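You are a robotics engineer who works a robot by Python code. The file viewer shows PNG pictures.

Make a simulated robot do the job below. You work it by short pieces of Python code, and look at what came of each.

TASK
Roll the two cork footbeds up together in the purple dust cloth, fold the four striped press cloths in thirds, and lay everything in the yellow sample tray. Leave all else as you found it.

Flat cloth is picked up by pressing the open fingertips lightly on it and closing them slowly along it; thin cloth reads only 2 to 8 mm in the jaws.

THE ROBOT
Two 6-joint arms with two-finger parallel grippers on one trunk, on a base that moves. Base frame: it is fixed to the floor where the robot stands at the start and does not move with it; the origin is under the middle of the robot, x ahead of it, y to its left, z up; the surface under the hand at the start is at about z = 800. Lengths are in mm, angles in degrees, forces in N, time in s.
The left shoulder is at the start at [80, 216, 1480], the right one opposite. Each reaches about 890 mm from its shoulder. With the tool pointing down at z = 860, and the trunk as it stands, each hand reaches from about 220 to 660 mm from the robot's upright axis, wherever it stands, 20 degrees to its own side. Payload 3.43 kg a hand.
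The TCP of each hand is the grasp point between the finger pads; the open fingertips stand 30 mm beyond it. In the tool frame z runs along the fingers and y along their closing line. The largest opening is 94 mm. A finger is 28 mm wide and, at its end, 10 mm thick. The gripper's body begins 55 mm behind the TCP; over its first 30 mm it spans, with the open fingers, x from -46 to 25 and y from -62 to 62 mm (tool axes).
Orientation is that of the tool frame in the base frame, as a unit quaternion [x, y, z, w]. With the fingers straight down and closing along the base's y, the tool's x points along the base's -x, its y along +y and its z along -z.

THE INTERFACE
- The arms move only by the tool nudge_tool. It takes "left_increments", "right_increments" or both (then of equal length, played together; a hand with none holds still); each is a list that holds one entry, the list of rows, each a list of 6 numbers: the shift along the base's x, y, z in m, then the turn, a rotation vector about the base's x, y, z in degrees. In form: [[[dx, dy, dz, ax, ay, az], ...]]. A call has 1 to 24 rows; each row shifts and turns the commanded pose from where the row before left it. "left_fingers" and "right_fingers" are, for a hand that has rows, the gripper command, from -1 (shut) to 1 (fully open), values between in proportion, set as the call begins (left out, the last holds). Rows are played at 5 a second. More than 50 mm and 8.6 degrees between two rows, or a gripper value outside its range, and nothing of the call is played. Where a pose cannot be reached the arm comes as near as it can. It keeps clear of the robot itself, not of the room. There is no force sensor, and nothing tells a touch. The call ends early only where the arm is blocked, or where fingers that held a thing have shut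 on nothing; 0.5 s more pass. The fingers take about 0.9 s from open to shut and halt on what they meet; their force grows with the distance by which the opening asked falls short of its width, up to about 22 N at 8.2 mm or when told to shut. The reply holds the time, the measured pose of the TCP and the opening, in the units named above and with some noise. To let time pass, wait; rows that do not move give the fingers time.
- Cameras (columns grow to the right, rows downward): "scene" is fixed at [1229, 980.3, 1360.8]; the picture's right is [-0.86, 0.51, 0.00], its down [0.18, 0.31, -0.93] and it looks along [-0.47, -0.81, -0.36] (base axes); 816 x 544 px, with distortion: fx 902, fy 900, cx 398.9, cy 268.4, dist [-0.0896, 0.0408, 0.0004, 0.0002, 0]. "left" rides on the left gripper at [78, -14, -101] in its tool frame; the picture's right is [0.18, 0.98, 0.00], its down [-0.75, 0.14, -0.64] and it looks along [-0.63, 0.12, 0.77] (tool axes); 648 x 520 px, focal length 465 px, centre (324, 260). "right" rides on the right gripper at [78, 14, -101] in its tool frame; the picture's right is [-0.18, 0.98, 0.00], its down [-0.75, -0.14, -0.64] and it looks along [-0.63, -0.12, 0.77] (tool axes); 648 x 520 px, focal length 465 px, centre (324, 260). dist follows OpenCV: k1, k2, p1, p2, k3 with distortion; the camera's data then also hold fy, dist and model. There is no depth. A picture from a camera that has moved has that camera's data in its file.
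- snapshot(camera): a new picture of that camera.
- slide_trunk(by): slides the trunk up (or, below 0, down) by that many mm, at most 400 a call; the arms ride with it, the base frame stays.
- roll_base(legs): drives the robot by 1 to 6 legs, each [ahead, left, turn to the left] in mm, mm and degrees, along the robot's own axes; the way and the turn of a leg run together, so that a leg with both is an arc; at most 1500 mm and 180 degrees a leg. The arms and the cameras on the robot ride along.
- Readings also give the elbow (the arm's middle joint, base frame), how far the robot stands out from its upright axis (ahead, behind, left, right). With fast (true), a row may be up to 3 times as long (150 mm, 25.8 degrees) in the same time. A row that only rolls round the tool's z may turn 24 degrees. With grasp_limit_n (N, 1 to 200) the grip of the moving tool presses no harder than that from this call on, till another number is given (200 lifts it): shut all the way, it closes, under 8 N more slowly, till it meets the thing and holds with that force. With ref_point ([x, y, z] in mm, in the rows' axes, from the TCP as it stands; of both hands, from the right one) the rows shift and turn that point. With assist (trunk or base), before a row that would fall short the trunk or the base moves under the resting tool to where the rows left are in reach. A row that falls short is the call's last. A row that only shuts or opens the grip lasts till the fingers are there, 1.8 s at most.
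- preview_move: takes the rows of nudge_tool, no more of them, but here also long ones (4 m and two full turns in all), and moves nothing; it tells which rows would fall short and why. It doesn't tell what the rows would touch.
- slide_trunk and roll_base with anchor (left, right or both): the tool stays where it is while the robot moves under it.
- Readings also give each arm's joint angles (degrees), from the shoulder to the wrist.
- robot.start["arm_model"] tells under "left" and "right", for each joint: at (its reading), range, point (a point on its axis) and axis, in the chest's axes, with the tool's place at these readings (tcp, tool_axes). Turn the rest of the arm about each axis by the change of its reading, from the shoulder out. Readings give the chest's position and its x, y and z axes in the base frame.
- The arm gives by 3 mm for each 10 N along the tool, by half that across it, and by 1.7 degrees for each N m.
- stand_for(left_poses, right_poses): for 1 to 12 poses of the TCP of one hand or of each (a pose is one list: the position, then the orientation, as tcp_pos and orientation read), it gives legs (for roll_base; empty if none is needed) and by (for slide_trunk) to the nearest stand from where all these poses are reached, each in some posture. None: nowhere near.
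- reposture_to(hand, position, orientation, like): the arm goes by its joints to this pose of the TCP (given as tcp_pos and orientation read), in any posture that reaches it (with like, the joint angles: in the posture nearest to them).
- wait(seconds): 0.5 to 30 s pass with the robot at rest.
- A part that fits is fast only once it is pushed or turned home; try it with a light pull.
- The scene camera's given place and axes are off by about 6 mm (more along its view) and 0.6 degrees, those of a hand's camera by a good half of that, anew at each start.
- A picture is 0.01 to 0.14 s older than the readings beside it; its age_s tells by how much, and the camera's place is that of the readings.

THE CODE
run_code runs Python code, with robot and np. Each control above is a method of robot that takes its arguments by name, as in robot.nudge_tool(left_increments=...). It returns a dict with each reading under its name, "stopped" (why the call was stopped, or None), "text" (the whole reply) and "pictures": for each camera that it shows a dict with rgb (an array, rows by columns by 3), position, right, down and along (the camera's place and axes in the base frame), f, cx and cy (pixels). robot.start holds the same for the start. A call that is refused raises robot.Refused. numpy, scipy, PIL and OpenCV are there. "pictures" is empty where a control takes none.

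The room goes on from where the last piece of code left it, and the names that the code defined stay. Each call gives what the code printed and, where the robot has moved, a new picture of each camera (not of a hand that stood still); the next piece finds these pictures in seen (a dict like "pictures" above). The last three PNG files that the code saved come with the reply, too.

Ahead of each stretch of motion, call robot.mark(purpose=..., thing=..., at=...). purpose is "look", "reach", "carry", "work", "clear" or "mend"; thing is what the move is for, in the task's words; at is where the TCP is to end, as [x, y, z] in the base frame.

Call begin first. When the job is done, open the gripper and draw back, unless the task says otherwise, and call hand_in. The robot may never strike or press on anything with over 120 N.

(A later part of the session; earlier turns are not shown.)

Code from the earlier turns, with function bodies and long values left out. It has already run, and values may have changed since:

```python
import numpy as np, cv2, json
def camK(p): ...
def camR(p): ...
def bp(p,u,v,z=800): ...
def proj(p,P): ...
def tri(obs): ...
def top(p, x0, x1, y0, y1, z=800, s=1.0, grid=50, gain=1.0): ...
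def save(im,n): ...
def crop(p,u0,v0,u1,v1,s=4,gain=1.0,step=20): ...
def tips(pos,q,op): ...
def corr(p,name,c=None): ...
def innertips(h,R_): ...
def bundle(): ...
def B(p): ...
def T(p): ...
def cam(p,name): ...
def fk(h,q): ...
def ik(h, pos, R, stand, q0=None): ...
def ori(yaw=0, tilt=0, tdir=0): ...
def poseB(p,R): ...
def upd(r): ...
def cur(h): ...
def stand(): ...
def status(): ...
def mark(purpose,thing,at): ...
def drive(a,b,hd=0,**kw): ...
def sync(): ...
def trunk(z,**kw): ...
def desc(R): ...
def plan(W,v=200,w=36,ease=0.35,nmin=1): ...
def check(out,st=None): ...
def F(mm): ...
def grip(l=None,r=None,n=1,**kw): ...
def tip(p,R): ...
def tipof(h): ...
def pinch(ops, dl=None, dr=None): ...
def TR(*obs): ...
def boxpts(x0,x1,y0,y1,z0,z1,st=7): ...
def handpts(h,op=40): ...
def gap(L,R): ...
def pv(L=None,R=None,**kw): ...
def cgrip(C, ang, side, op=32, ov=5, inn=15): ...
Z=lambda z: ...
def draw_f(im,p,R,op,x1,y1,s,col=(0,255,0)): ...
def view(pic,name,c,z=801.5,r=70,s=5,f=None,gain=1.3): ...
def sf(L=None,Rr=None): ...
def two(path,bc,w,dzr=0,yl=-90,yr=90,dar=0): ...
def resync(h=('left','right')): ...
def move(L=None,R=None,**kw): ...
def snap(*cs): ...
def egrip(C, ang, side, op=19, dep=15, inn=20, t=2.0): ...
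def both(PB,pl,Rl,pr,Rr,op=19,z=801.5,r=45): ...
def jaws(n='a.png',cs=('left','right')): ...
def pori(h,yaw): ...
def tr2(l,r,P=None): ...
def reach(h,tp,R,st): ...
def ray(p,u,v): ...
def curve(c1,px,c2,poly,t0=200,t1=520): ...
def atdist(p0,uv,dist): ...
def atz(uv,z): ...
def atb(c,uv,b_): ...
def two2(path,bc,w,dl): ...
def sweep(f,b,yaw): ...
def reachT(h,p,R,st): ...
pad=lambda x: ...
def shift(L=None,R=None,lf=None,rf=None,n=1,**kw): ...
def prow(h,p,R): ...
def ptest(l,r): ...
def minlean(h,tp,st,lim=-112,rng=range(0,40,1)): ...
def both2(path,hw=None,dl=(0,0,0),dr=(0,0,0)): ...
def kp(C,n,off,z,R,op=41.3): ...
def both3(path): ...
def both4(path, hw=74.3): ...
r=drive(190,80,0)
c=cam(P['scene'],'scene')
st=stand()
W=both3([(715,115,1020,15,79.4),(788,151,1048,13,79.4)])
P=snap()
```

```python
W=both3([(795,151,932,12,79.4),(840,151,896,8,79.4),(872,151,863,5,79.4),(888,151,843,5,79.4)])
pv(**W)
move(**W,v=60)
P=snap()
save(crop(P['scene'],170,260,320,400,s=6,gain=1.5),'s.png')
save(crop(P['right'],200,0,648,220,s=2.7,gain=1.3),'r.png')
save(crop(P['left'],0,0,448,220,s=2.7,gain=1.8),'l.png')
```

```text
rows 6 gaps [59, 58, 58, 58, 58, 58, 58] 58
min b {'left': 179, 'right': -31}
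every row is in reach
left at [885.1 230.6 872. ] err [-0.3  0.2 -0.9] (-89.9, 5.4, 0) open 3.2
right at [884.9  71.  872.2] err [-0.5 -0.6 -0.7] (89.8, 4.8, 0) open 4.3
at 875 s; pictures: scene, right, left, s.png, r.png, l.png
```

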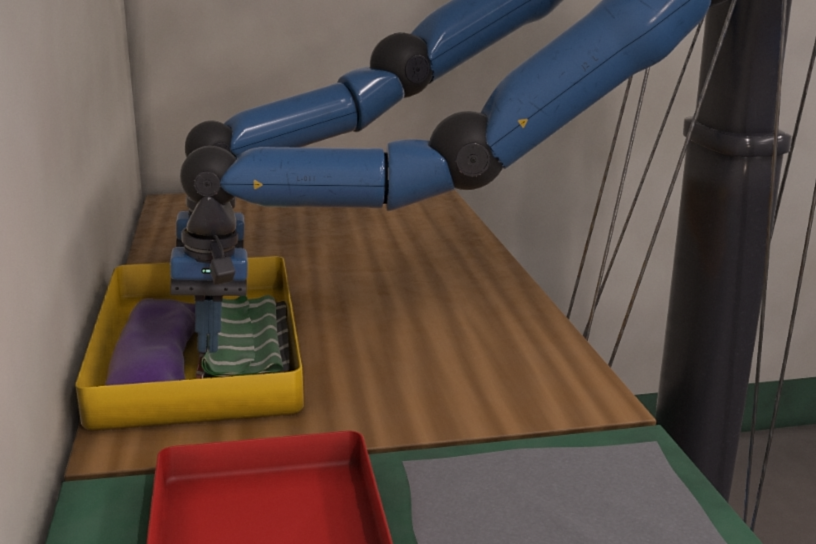

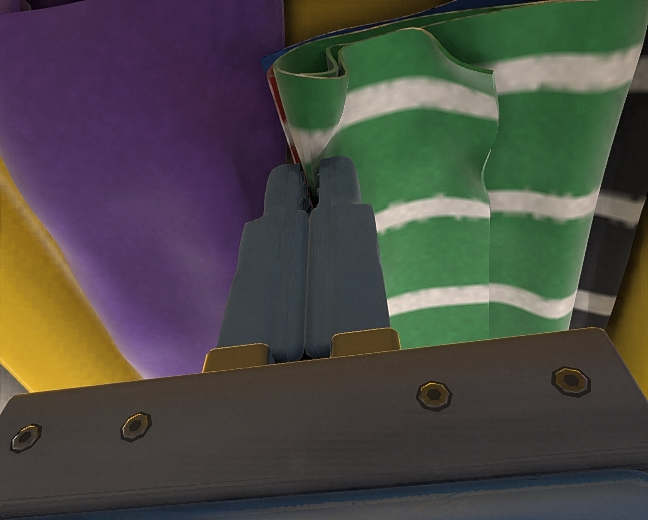

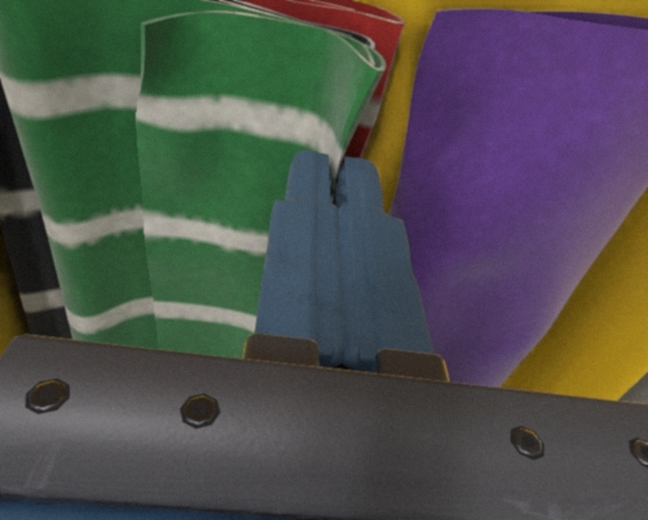

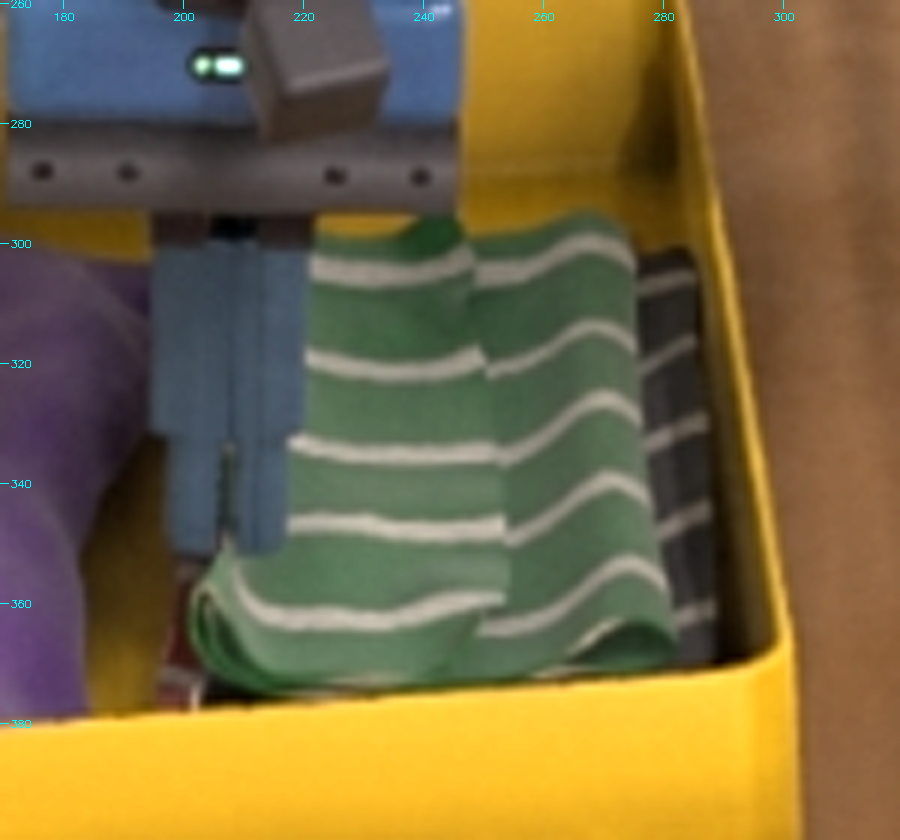

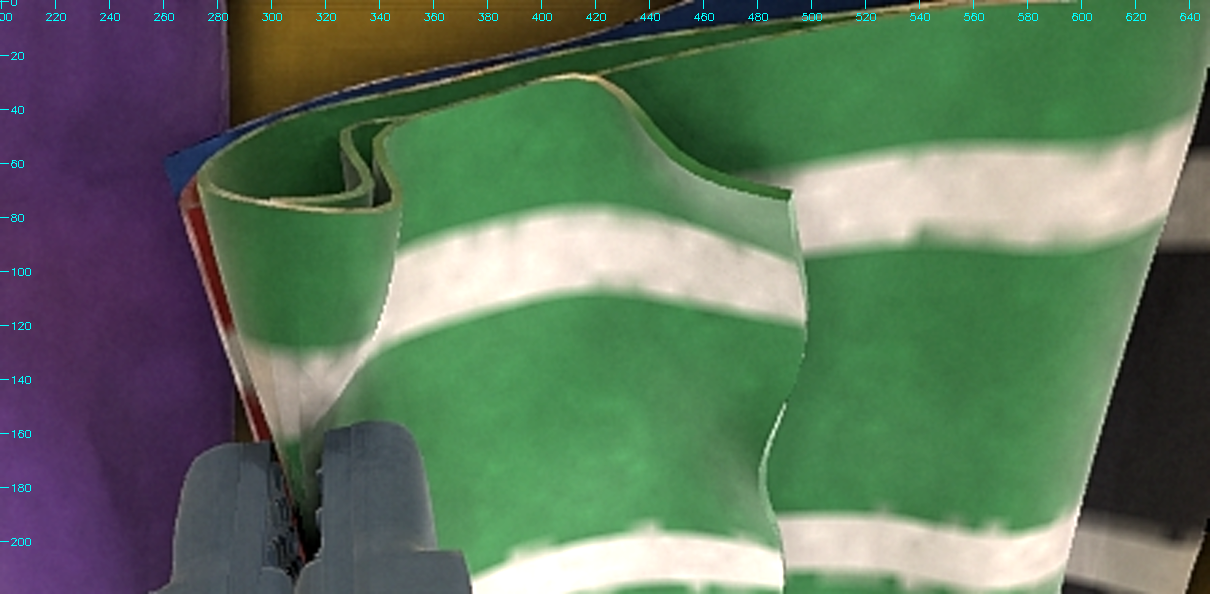

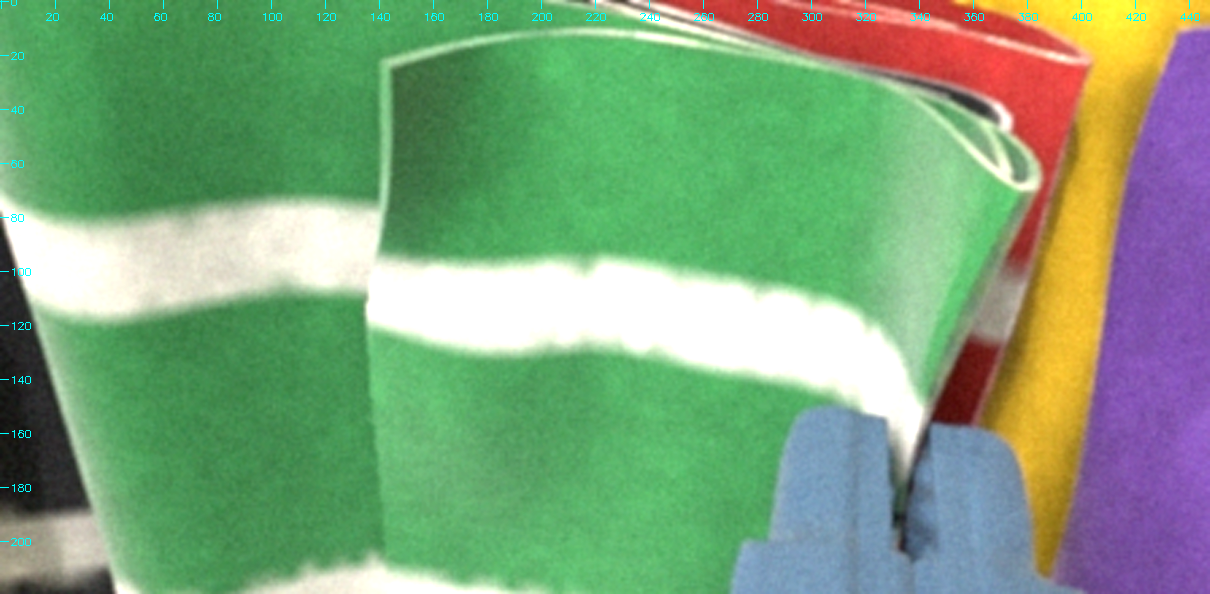

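```python
def w2(a,z,tl,tr): return (tip((a,230.4,z),ori(-90,tl,0)),tip((a,71.6,z),ori(90,tr,0)))
l,r=w2(896,833,3,7); move(L=[l],R=[r],v=25,w=12)
mark('clear','green striped press cloth',(880,151,930))
l,r=w2(900.5,833,3,8); move(L=[l],R=[r],v=25,w=12,lf=F(13),rf=F(13),nmin=3)
P0=snap()
ws=[w2(905,841,4,9),w2(903,870,4,8),w2(880,915,3,5)]
W=dict(L=[x[0] for x in ws],R=[x[1] for x in ws]); pv(**W)
move(**W,v=[30,80,120])
P=snap()
save(np.vstack([crop(P0['scene'],170,270,320,390,s=6,gain=1.5),crop(P['scene'],170,270,320,390,s=6,gain=1.5)]),'s.png')
```

```text
left at [894.1 230.4 863.9] err [-0.3 -0.   0.9] (-89.9, 3.5, -1) open 3.2
right at [890.9  70.7 862.9] err [-1.4 -0.9  0.1] (89.8, 6.8, 1) open 4.3
left at [898.8 230.7 862. ] err [-0.1  0.3 -1. ] (-89.8, 3.0, 1) open 13.3
right at [894.3  70.4 863.1] err [-2.  -1.2  0.4] (89.7, 7.7, -1) open 12.6
IK? right 2 [898.  72. 905.] [-19.  69.   2.  -3. -66. -70.] 7.1
IK? right 3 [885.  72. 935.] [-19.  72.   2.  -2. -72. -70.] 18.3
IK? right 4 [877.  72. 945.] [-19.  73.   2.  -2. -75. -70.] 23.3
rows 4 gaps [58, 58, 58, 58, 58] 58
min b {'left': 180, 'right': -30}
every row is in reach
left at [878.6 230.7 944.5] err [ 0.1  0.3 -0.5] (-89.8, 3.3, -1) open 13.3
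right at [875.5  71.3 944.5] err [-1.9 -0.3 -0.4] (89.8, 4.8, 1) open 12.6
at 879 s; pictures: scene, right, left, s.png
```

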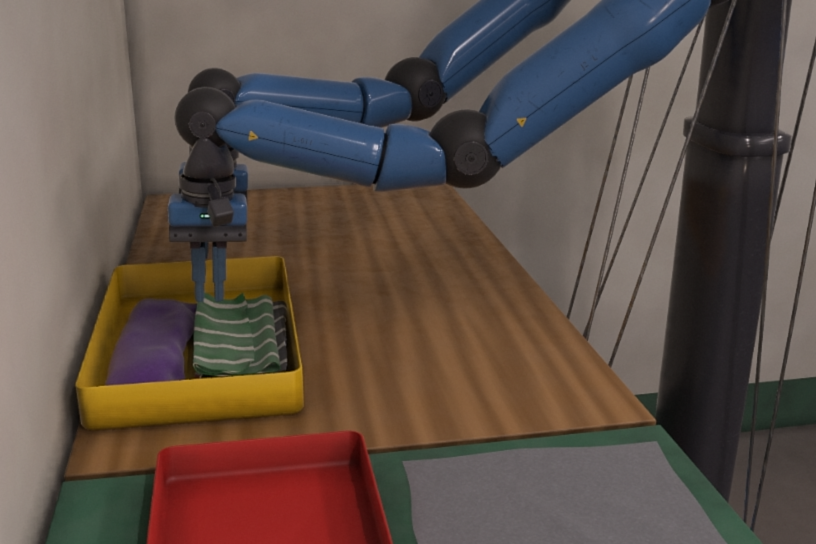

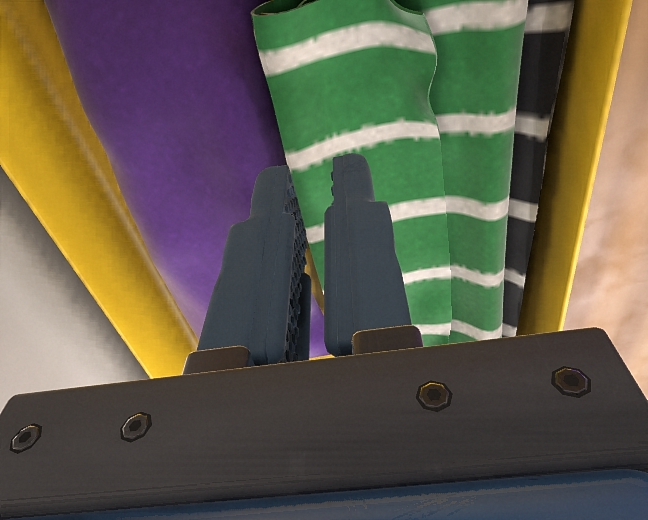

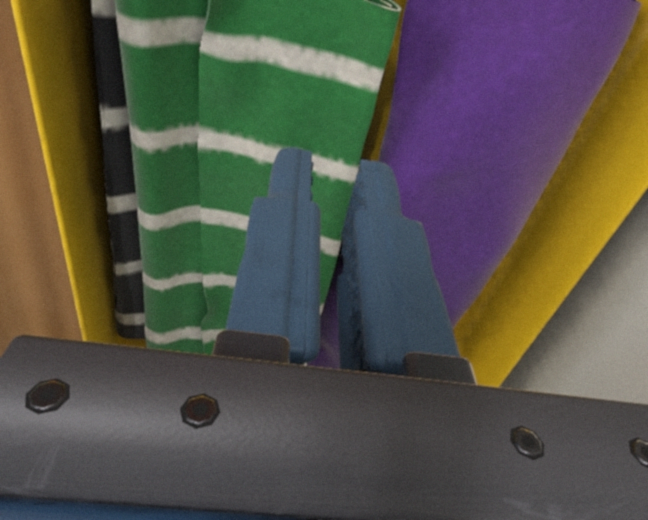

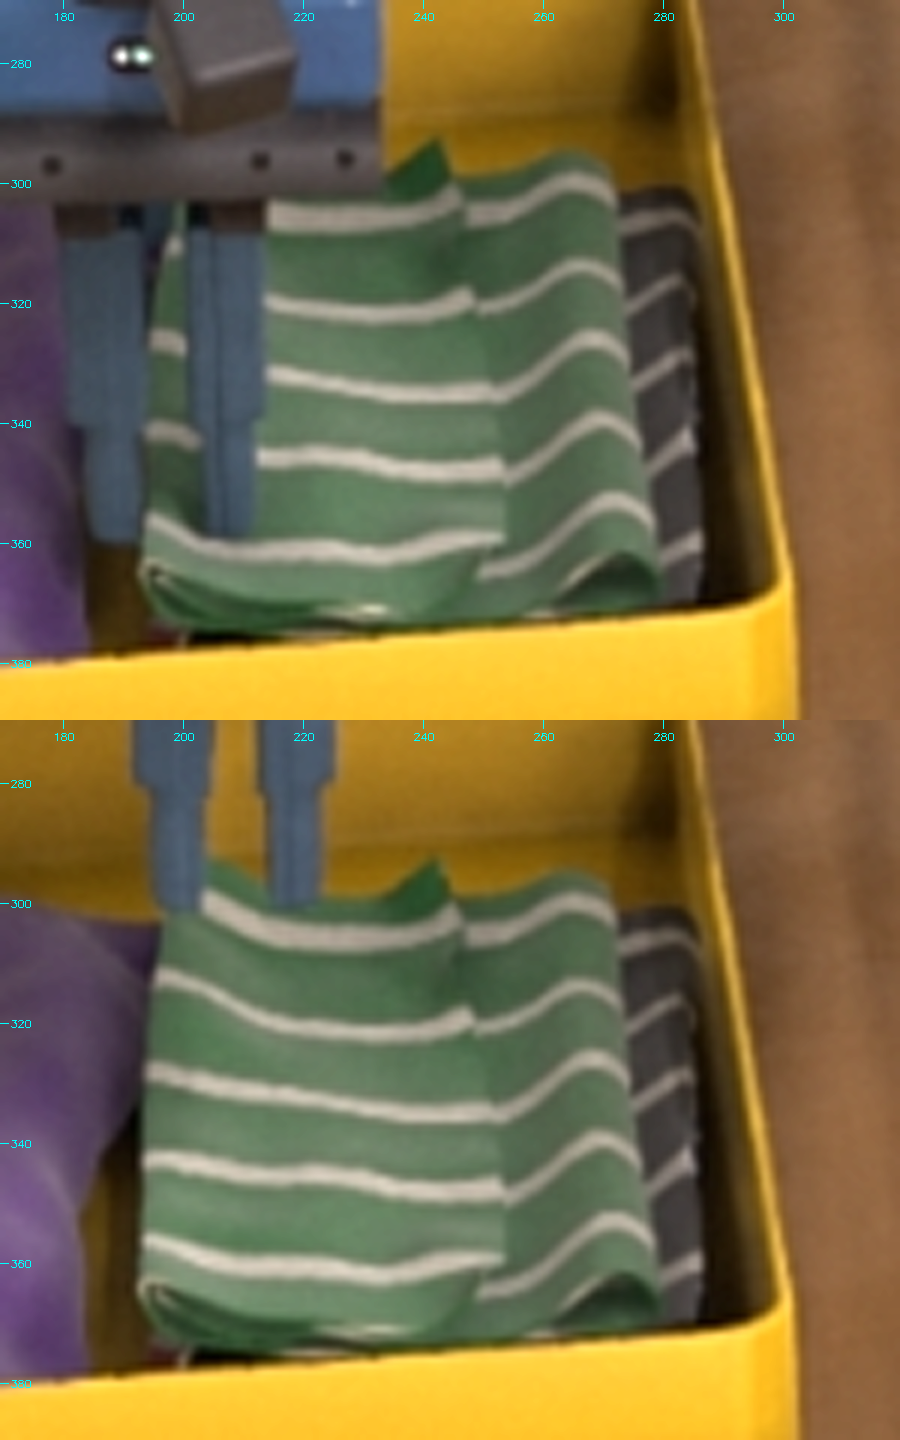

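```python
PG=P
for nm,o in [('far s2',((P,'scene',195.5,312),(P,'right',289,163))),('far s3',((P,'right',309,236),(P,'left',338,246))),('far s4',((P,'scene',193.5,342),(P,'left',358,173))),('far s5',((P,'scene',194,356),(P,'left',378,80))),
   ('flap s1',((P,'scene',246,302),(P,'right',434,40))),('flap s2',((P,'scene',248,319),(P,'right',438,130))),('flap s3',((P,'right',445,205),(P,'left',201,216))),('flap s4',((P,'scene',253.5,347.5),(P,'left',198,137))),('flap s5',((P,'scene',253,359.5),(P,'left',201,42))),
   ('near s1',((P,'scene',272,302),(P,'right',527,12))),('near s2',((P,'scene',272.5,316),(P,'right',516,123))),('near s3',((P,'right',509,213),(P,'left',138,216))),('near s4',((P,'scene',276.5,343),(P,'left',131,139))),('near s5',((P,'scene',278.5,357),(P,'left',118,28))),
   ('hump s2',((P,'scene',266,313.5),(P,'right',492,124))),('hump s4',((P,'scene',269.5,339),(P,'left',156,142))),('hump s5',((P,'scene',271.5,353),(P,'left',147,33)))]:
    print(nm,end=' '); TR(*o)
c=cam(P['scene'],'scene')
prof=[(194,356),(200,358),(208,360),(220,360),(232,362),(243,360),(253,359.5)]
pp=np.array([atb(c,p,245) for p in prof]); print(pp.round(0), np.linalg.norm(np.diff(pp,axis=0),axis=1).sum())
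```

```text
far s2 [905.5  96.5 839.2] [array([0., 0.]), array([-0.,  0.])]
far s3 [907.6 147.3 832.6] [array([-1.2,  0.3]), array([-1.2, -0.3])]
far s4 [906.1 198.9 839.1] [array([-0.7, -0.1]), array([-1.7, -0.6])]
far s5 [904.  244.5 840.1] [array([-0.6, -0.1]), array([-1.8, -0.6])]
flap s1 [832.8  53.3 831.4] [array([-0.4,  0.1]), array([ 1.6, -0.3])]
flap s2 [831.5  98.  822.7] [array([-0.5,  0.1]), array([ 1.7, -0.2])]
flap s3 [829.7 146.2 817.8] [array([-0.2,  0. ]), array([-0.2, -0. ])]
flap s4 [826.9 197.  822.7] [array([-0.9,  0.2]), array([-2.6,  0. ])]
flap s5 [828.4 243.1 827.3] [array([-0.7,  0.2]), array([-2.4, -0.1])]
near s1 [794.5  50.  826.7] [array([-0.9,  0.3]), array([ 4. , -0.7])]
near s2 [795.6  98.8 824.9] [array([-0.5,  0.2]), array([ 1.9, -0.2])]
near s3 [797.6 148.7 828. ] [array([-0.9, -0. ]), array([-0.9,  0. ])]
near s4 [795.2 191.2 823.8] [array([-0.9,  0.4]), array([-3. ,  0.4])]
near s5 [794.9 242.8 827.6] [array([-0.8,  0.4]), array([-3.1,  0.1])]
hump s2 [806.   96.  828.2] [array([-1.3,  0.3]), array([ 4.6, -0.5])]
hump s4 [806.6 195.4 832.1] [array([-2.4,  1. ]), array([-7.9,  0.7])]
hump s5 [805.9 244.7 834.6] [array([-2.3,  0.9]), array([-8.6,  0. ])]
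[[903. 245. 840.]
 [896. 245. 837.]
 [886. 245. 833.]
 [870. 245. 831.]
 [855. 245. 827.]
 [841. 245. 829.]
 [827. 245. 828.]] 77.94427414413622
at 879 s; pictures: none, as the robot has not moved
```

```python
mark('mend','green striped press cloth',(806,151,852))
W=both3([(830,151,885,1,79.4),(806,151,848,0,79.4)])
pv(**W)
move(**W,v=110,lf=F(27),rf=F(27))
P=snap()
save(crop(P['right'],100,0,500,260,s=3,gain=1.3),'r.png')
save(crop(P['left'],150,0,550,260,s=3,gain=1.8),'l.png')
save(crop(P['scene'],220,320,310,385,s=12,gain=1.6,step=10),'s.png')
```

```text
rows 5 gaps [58, 58, 58, 58, 58, 58] 58
min b {'left': 180, 'right': -30}
every row is in reach
left at [805.3 230.7 877.4] err [-0.7  0.3 -0.6] (-89.8, 0.2, 10) open 27.4
right at [803.7  71.1 877.8] err [-2.3 -0.5 -0.2] (89.8, 0.2, -170) open 26.6
at 881 s; pictures: scene, right, left, r.png, l.png, s.png
```

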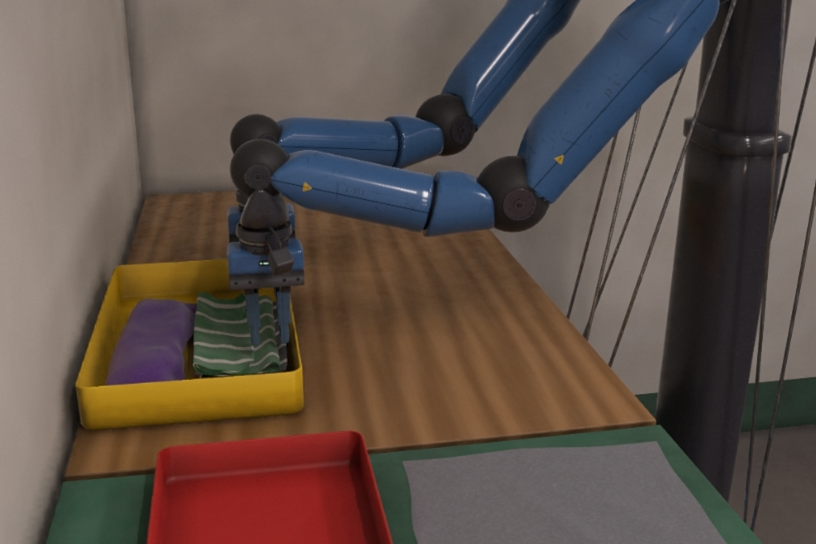

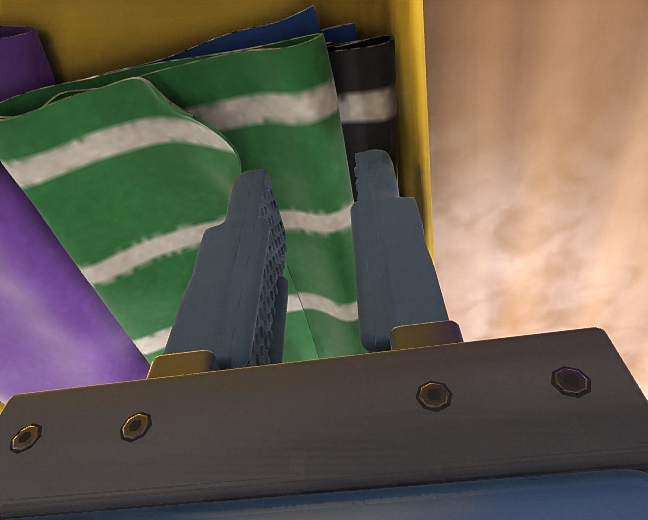

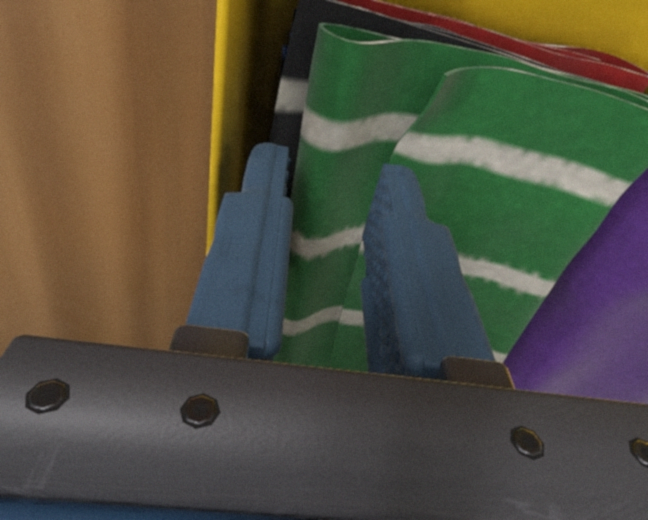

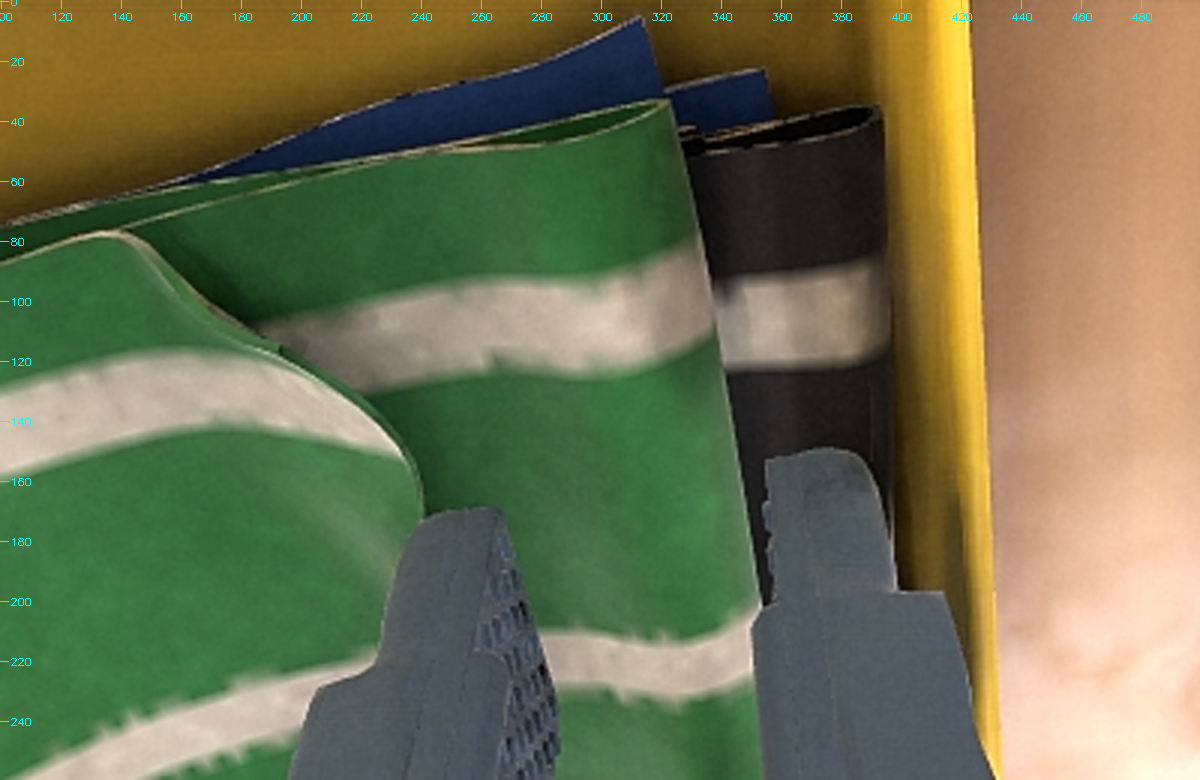

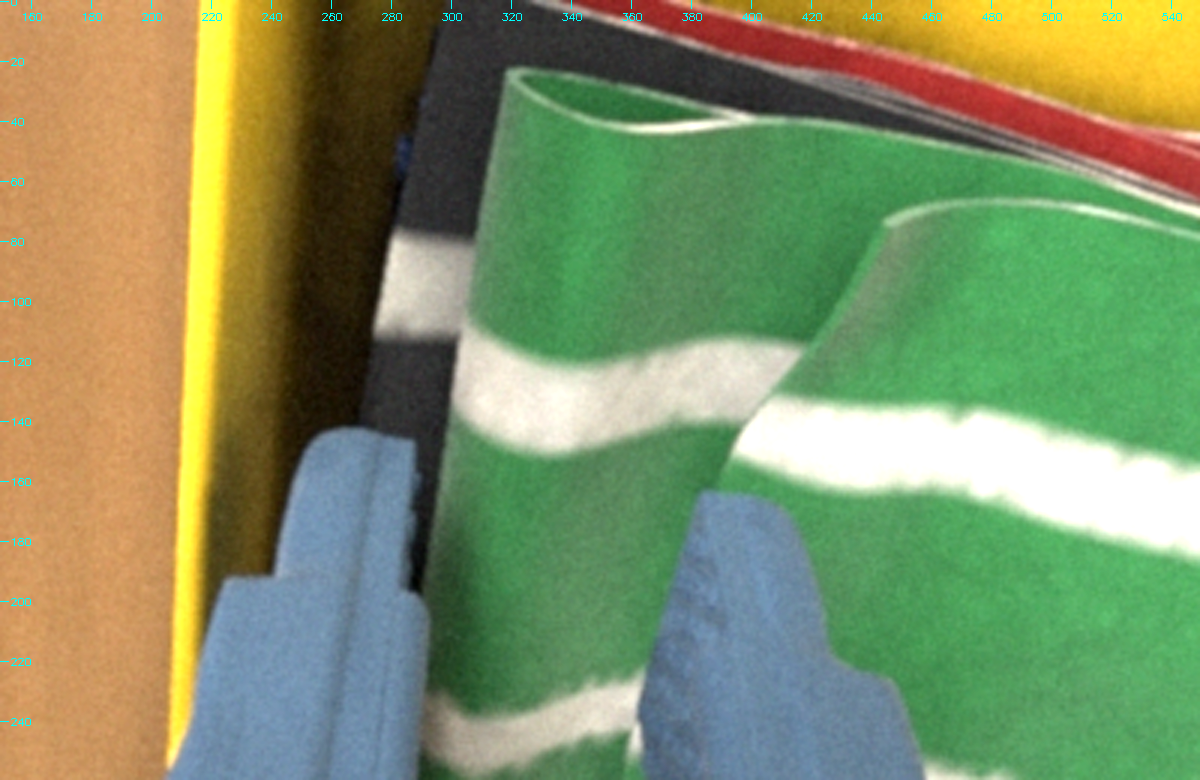

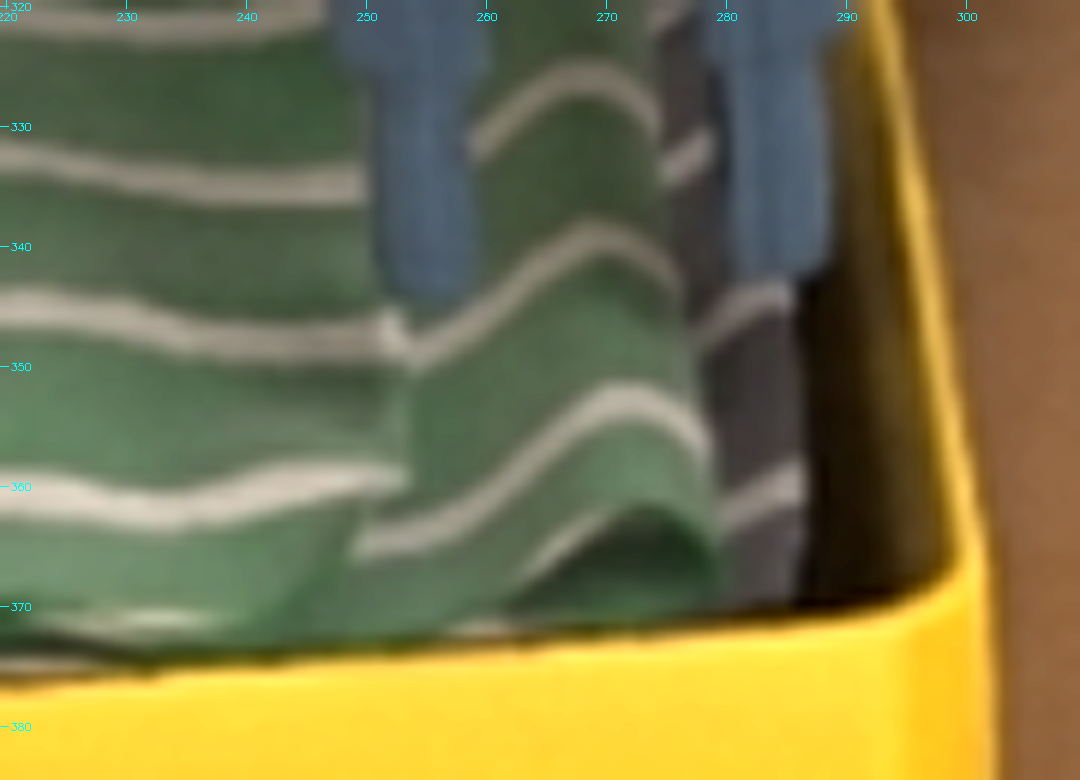

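```python
for nm,o in [('L s5 outer',((PG,'left',118,28),(P,'left',303,122))),('L s5 top',((PG,'left',147,33),(P,'left',335,136))),('L s4 outer',((PG,'left',131,139),(P,'left',291,241))),('R s1 outer',((PG,'right',527,12),(P,'right',335,95))),('R s2 outer',((PG,'right',516,123),(P,'right',352,213))),('R s2 top',((PG,'right',492,124),(P,'right',322,222)))]:
    print(nm,end=' '); TR(*o)
c=cam(P['scene'],'scene')
for b,pts in [(243.5,[(278.5,356),(275,353.5),(271.5,352.5),(266,356),(260,361),(254,364)]),(195,[(276,343),(273,340),(269.5,339),(264,342),(258,347),(254,349)]),(98,[(272.5,316),(266,313.5),(258,317),(250,321)]),(50,[(272,302),(266,299.5),(258,302),(250,305)])]:
    print(b,[atb(c,p,b)[[0,2]].round(1).tolist() for p in pts])
```

```text
L s5 outer [795.2 242.3 823.8] [array([ 0.3, -0.8]), array([-0.5,  1. ])]
L s5 top [806.9 241.9 826.4] [array([-0.9,  2.1]), array([ 1.4, -2.5])]
L s4 outer [798.  194.2 827.3] [array([ 0.8, -1.1]), array([-1. ,  1.3])]
R s1 outer [794.2  51.2 817.7] [array([-1. , -3.2]), array([1.7, 3.6])]
R s2 outer [795.5 100.9 817.5] [array([-1.7, -2.7]), array([2.2, 3. ])]
R s2 top [807.8  96.8 825.1] [array([-0.8, -1.2]), array([1. , 1.4])]
243.5 [[793.8, 829.9], [798.2, 833.9], [802.7, 835.8], [810.2, 831.3], [818.4, 824.6], [826.5, 820.9]]
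195 [[794.7, 826.2], [798.5, 831.1], [803.2, 833.0], [810.9, 829.1], [819.5, 822.2], [825.1, 819.7]]
98 [[794.8, 824.7], [804.0, 829.5], [816.0, 824.8], [828.0, 819.3]]
50 [[793.0, 827.1], [801.9, 831.9], [814.1, 828.7], [826.4, 824.7]]
at 881 s; pictures: none, as the robot has not moved
```

```python
move(L=[tip((806,230.4,821.5),ori(-90,1,180))],R=[tip((807,71.6,820),ori(90,1,180))],v=40)
P0=snap()
n=np.array([1.,0,0])
pinch([27,20,14],-n,-n)
P=snap()
save(np.vstack([crop(P0['right'],170,10,470,250,s=3,gain=1.4),crop(P['right'],170,10,470,250,s=3,gain=1.4)]),'r.png')
save(np.vstack([crop(P0['left'],200,10,500,250,s=3,gain=1.9),crop(P['left'],200,10,500,250,s=3,gain=1.9)]),'l.png')
save(np.vstack([crop(P0['scene'],220,330,310,385,s=11,gain=1.6,step=10),crop(P['scene'],220,330,310,385,s=11,gain=1.6,step=10)]),'s.png')
```

```text
left at [806.4 230.9 850.5] err [-0.2  0.5 -1. ] (-89.8, 1.1, -174) open 27.4
right at [806.   71.2 849.7] err [-1.5 -0.4 -0.3] (89.8, 1.4, -167) open 26.6
open 20.2 20.5; open 14.4 13.7;
at 885 s; pictures: scene, right, left, r.png, l.png, s.png
```

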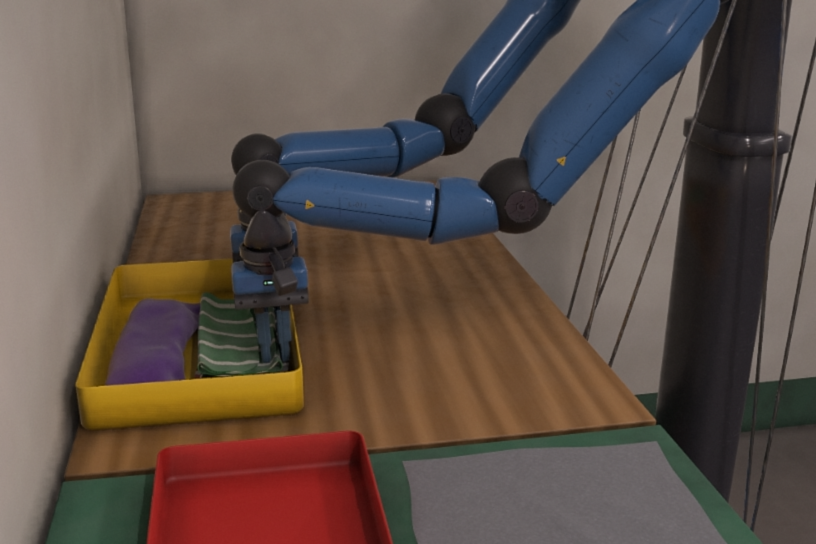

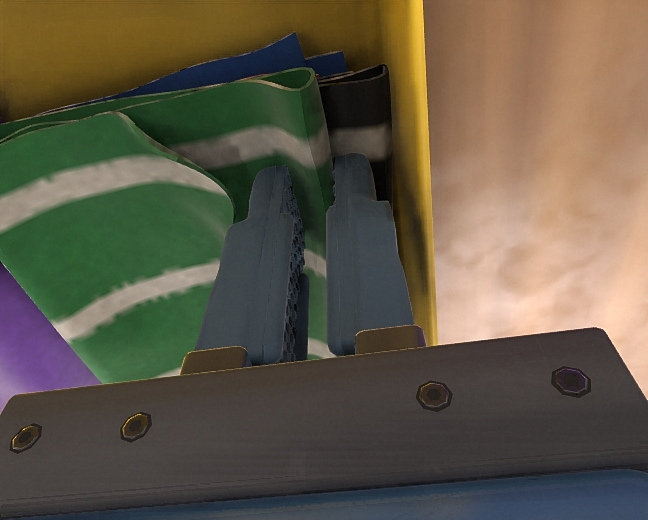

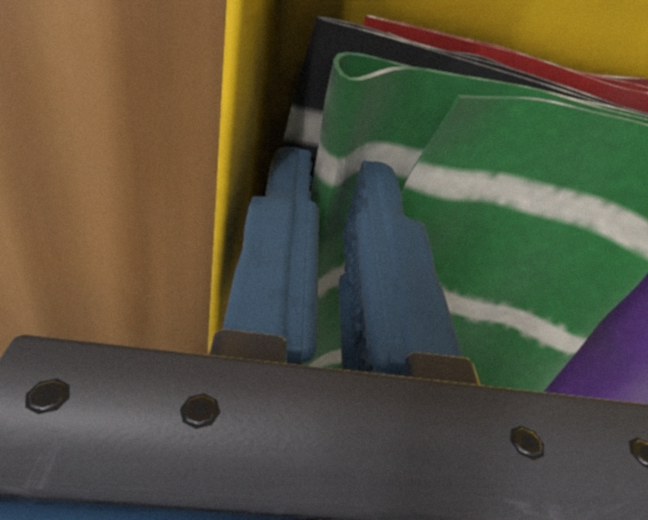

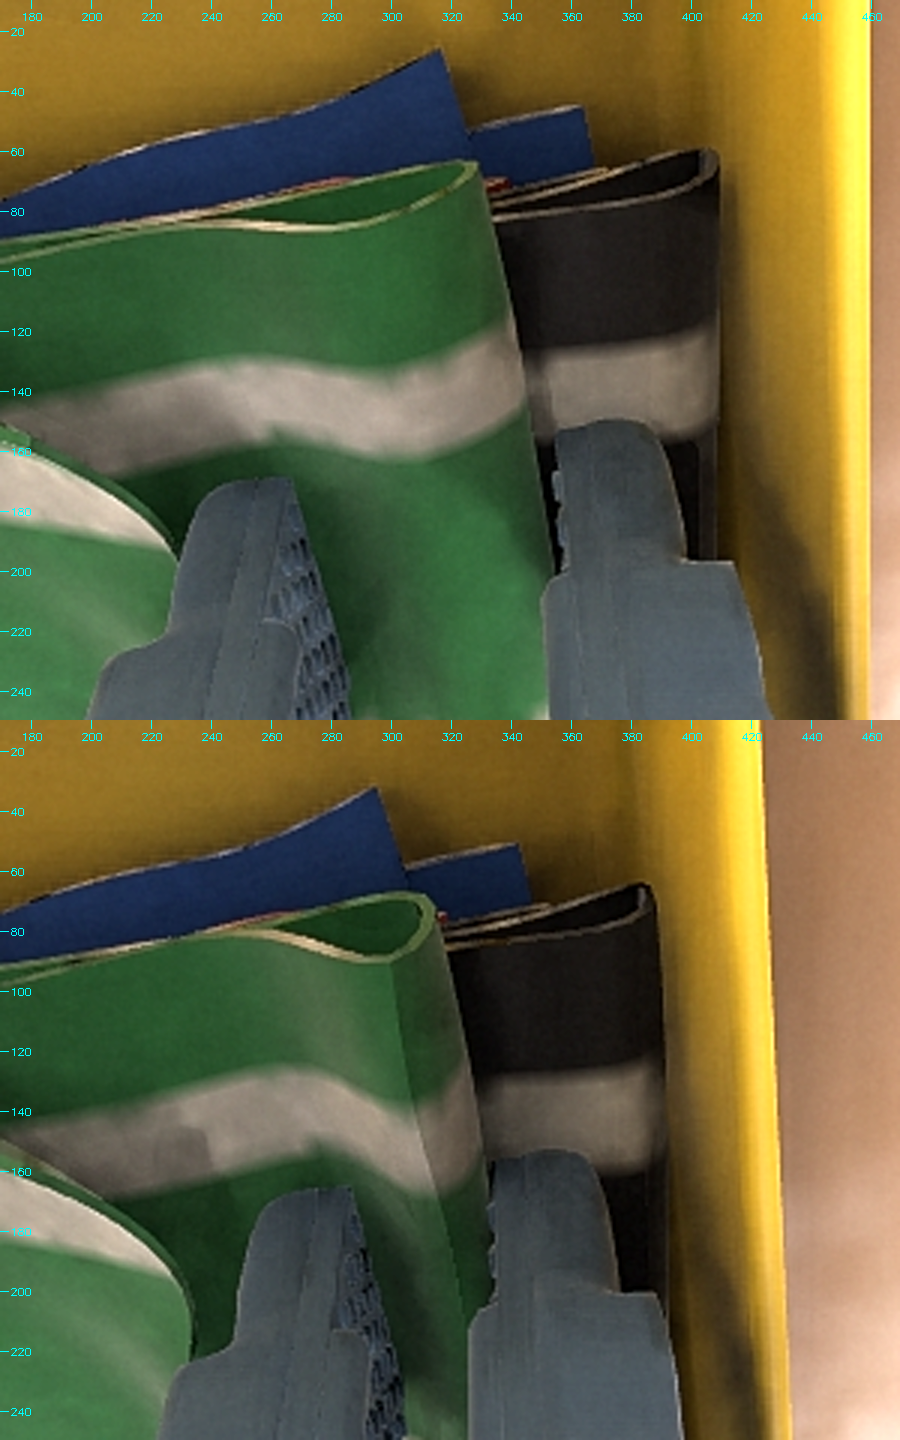

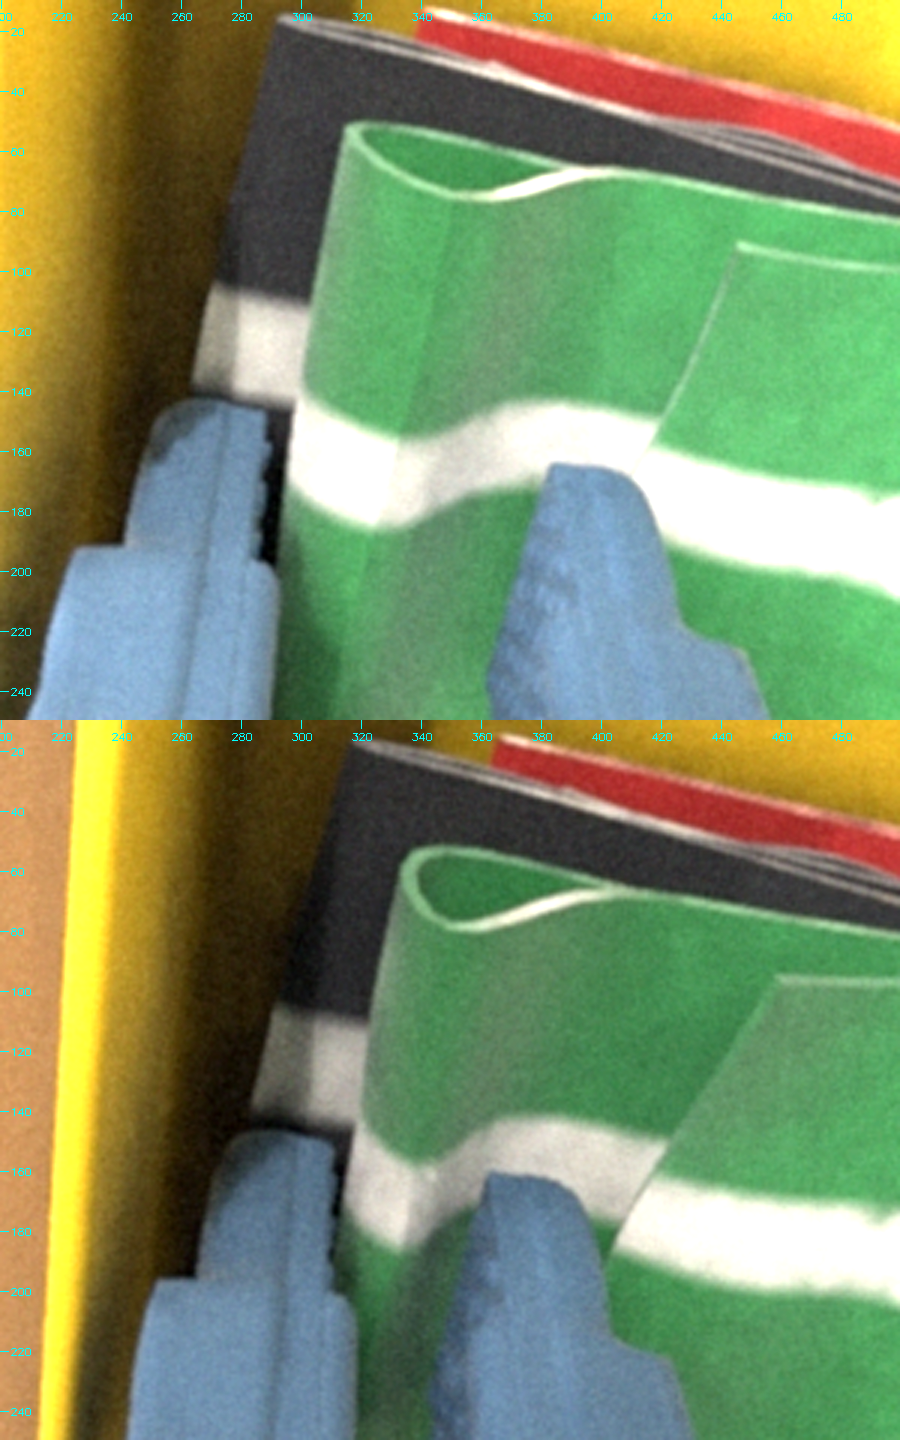

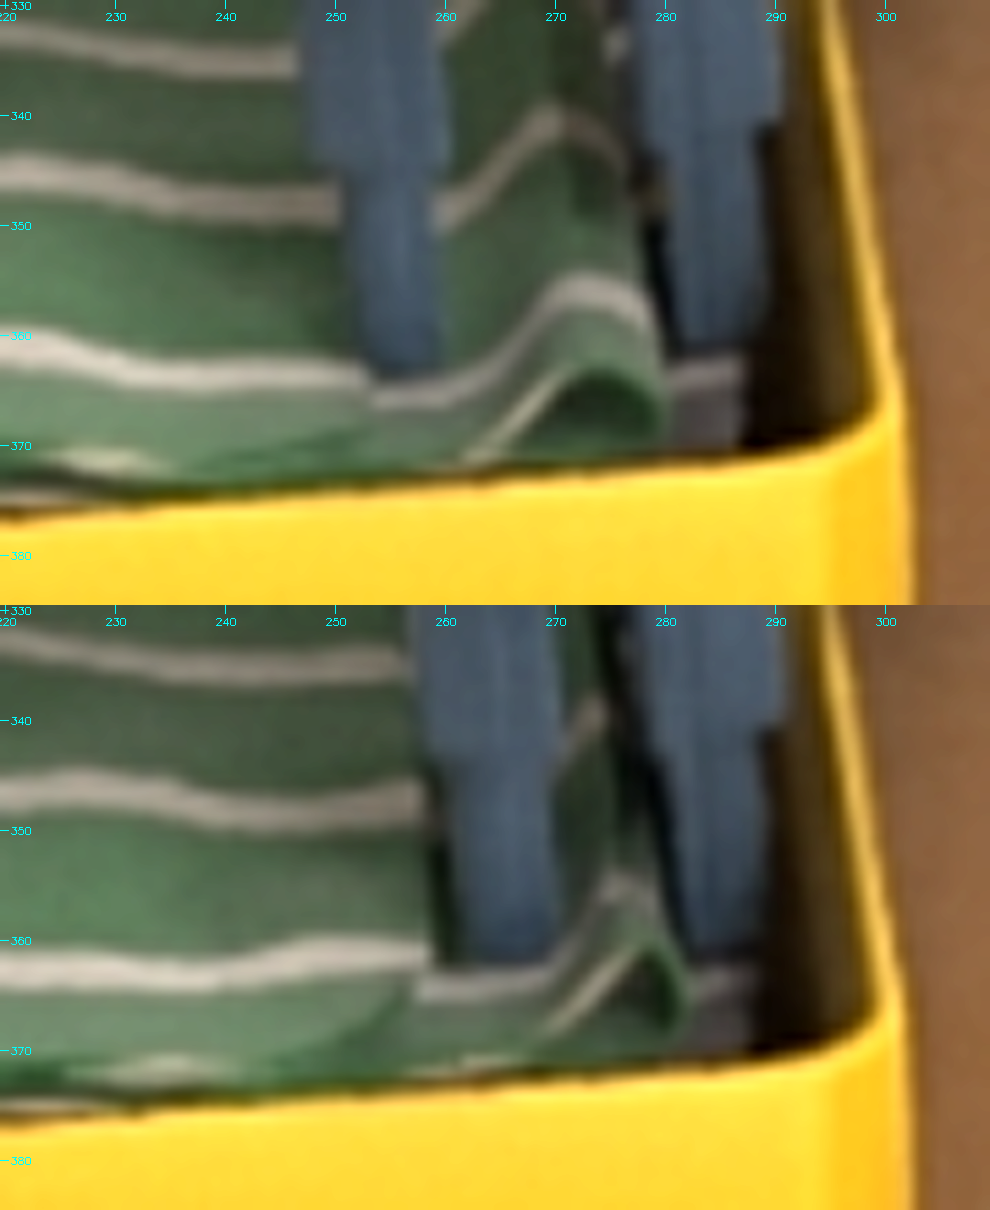

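```python
shift(L=(-2,0,0),R=(-2,0,0),lf=F(8),rf=F(8),n=2)
shift(L=(-1.5,0,0.5),R=(-1.5,0,0.5),lf=-1,rf=-1,n=3)
status()
P=snap()
save(np.hstack([crop(P['right'],200,20,440,250,s=3,gain=1.4),crop(P['left'],220,20,460,250,s=3,gain=1.9)]),'r.png')
st=stand()
for ch in (1336,1370,1400):
  for tp in [(830,900),(860,960),(875,1025),(880,1050),(835,975),(797,932),(830,900),(895,836)]:
    print(ch,tp,[ (lambda r:(r[0] if r else None))(minlean(h,(tp[0],b,tp[1]),(st[0],st[1],st[2],ch))) for h,b in(('left',230),('right',71))],end='; ')
  print()
```

```text
left [796.2 230.3 851.7] (-89.8, 0.8, -170) open 2.2 q [-7.3, 30.0, 0.0, 69.6, 0.2, -100.4, -82.7]
right [796.3  71.5 851. ] (89.8, 1.4, -167) open 2.2 q [-21.2, 37.2, 0.0, 57.1, 0.2, -95.6, -68.4]
stand [ 191.5   80.7    0.5 1335.7] clock 887.9
1336 (830, 900) [0, 0]; 1336 (860, 960) [2, 0]; 1336 (875, 1025) [16, 4]; 1336 (880, 1050) [20, 12]; 1336 (835, 975) [13, 6]; 1336 (797, 932) [10, 4]; 1336 (830, 900) [0, 0]; 1336 (895, 836) [0, 7]; 
1370 (830, 900) [0, 0]; 1370 (860, 960) [0, 0]; 1370 (875, 1025) [7, 0]; 1370 (880, 1050) [12, 0]; 1370 (835, 975) [5, 0]; 1370 (797, 932) [1, 0]; 1370 (830, 900) [0, 0]; 1370 (895, 836) [4, 11]; 
1400 (830, 900) [0, 0]; 1400 (860, 960) [0, 0]; 1400 (875, 1025) [0, 0]; 1400 (880, 1050) [2, 0]; 1400 (835, 975) [0, 0]; 1400 (797, 932) [0, 0]; 1400 (830, 900) [0, 0]; 1400 (895, 836) [8, 16];
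at 888 s; pictures: scene, right, left, r.png
```

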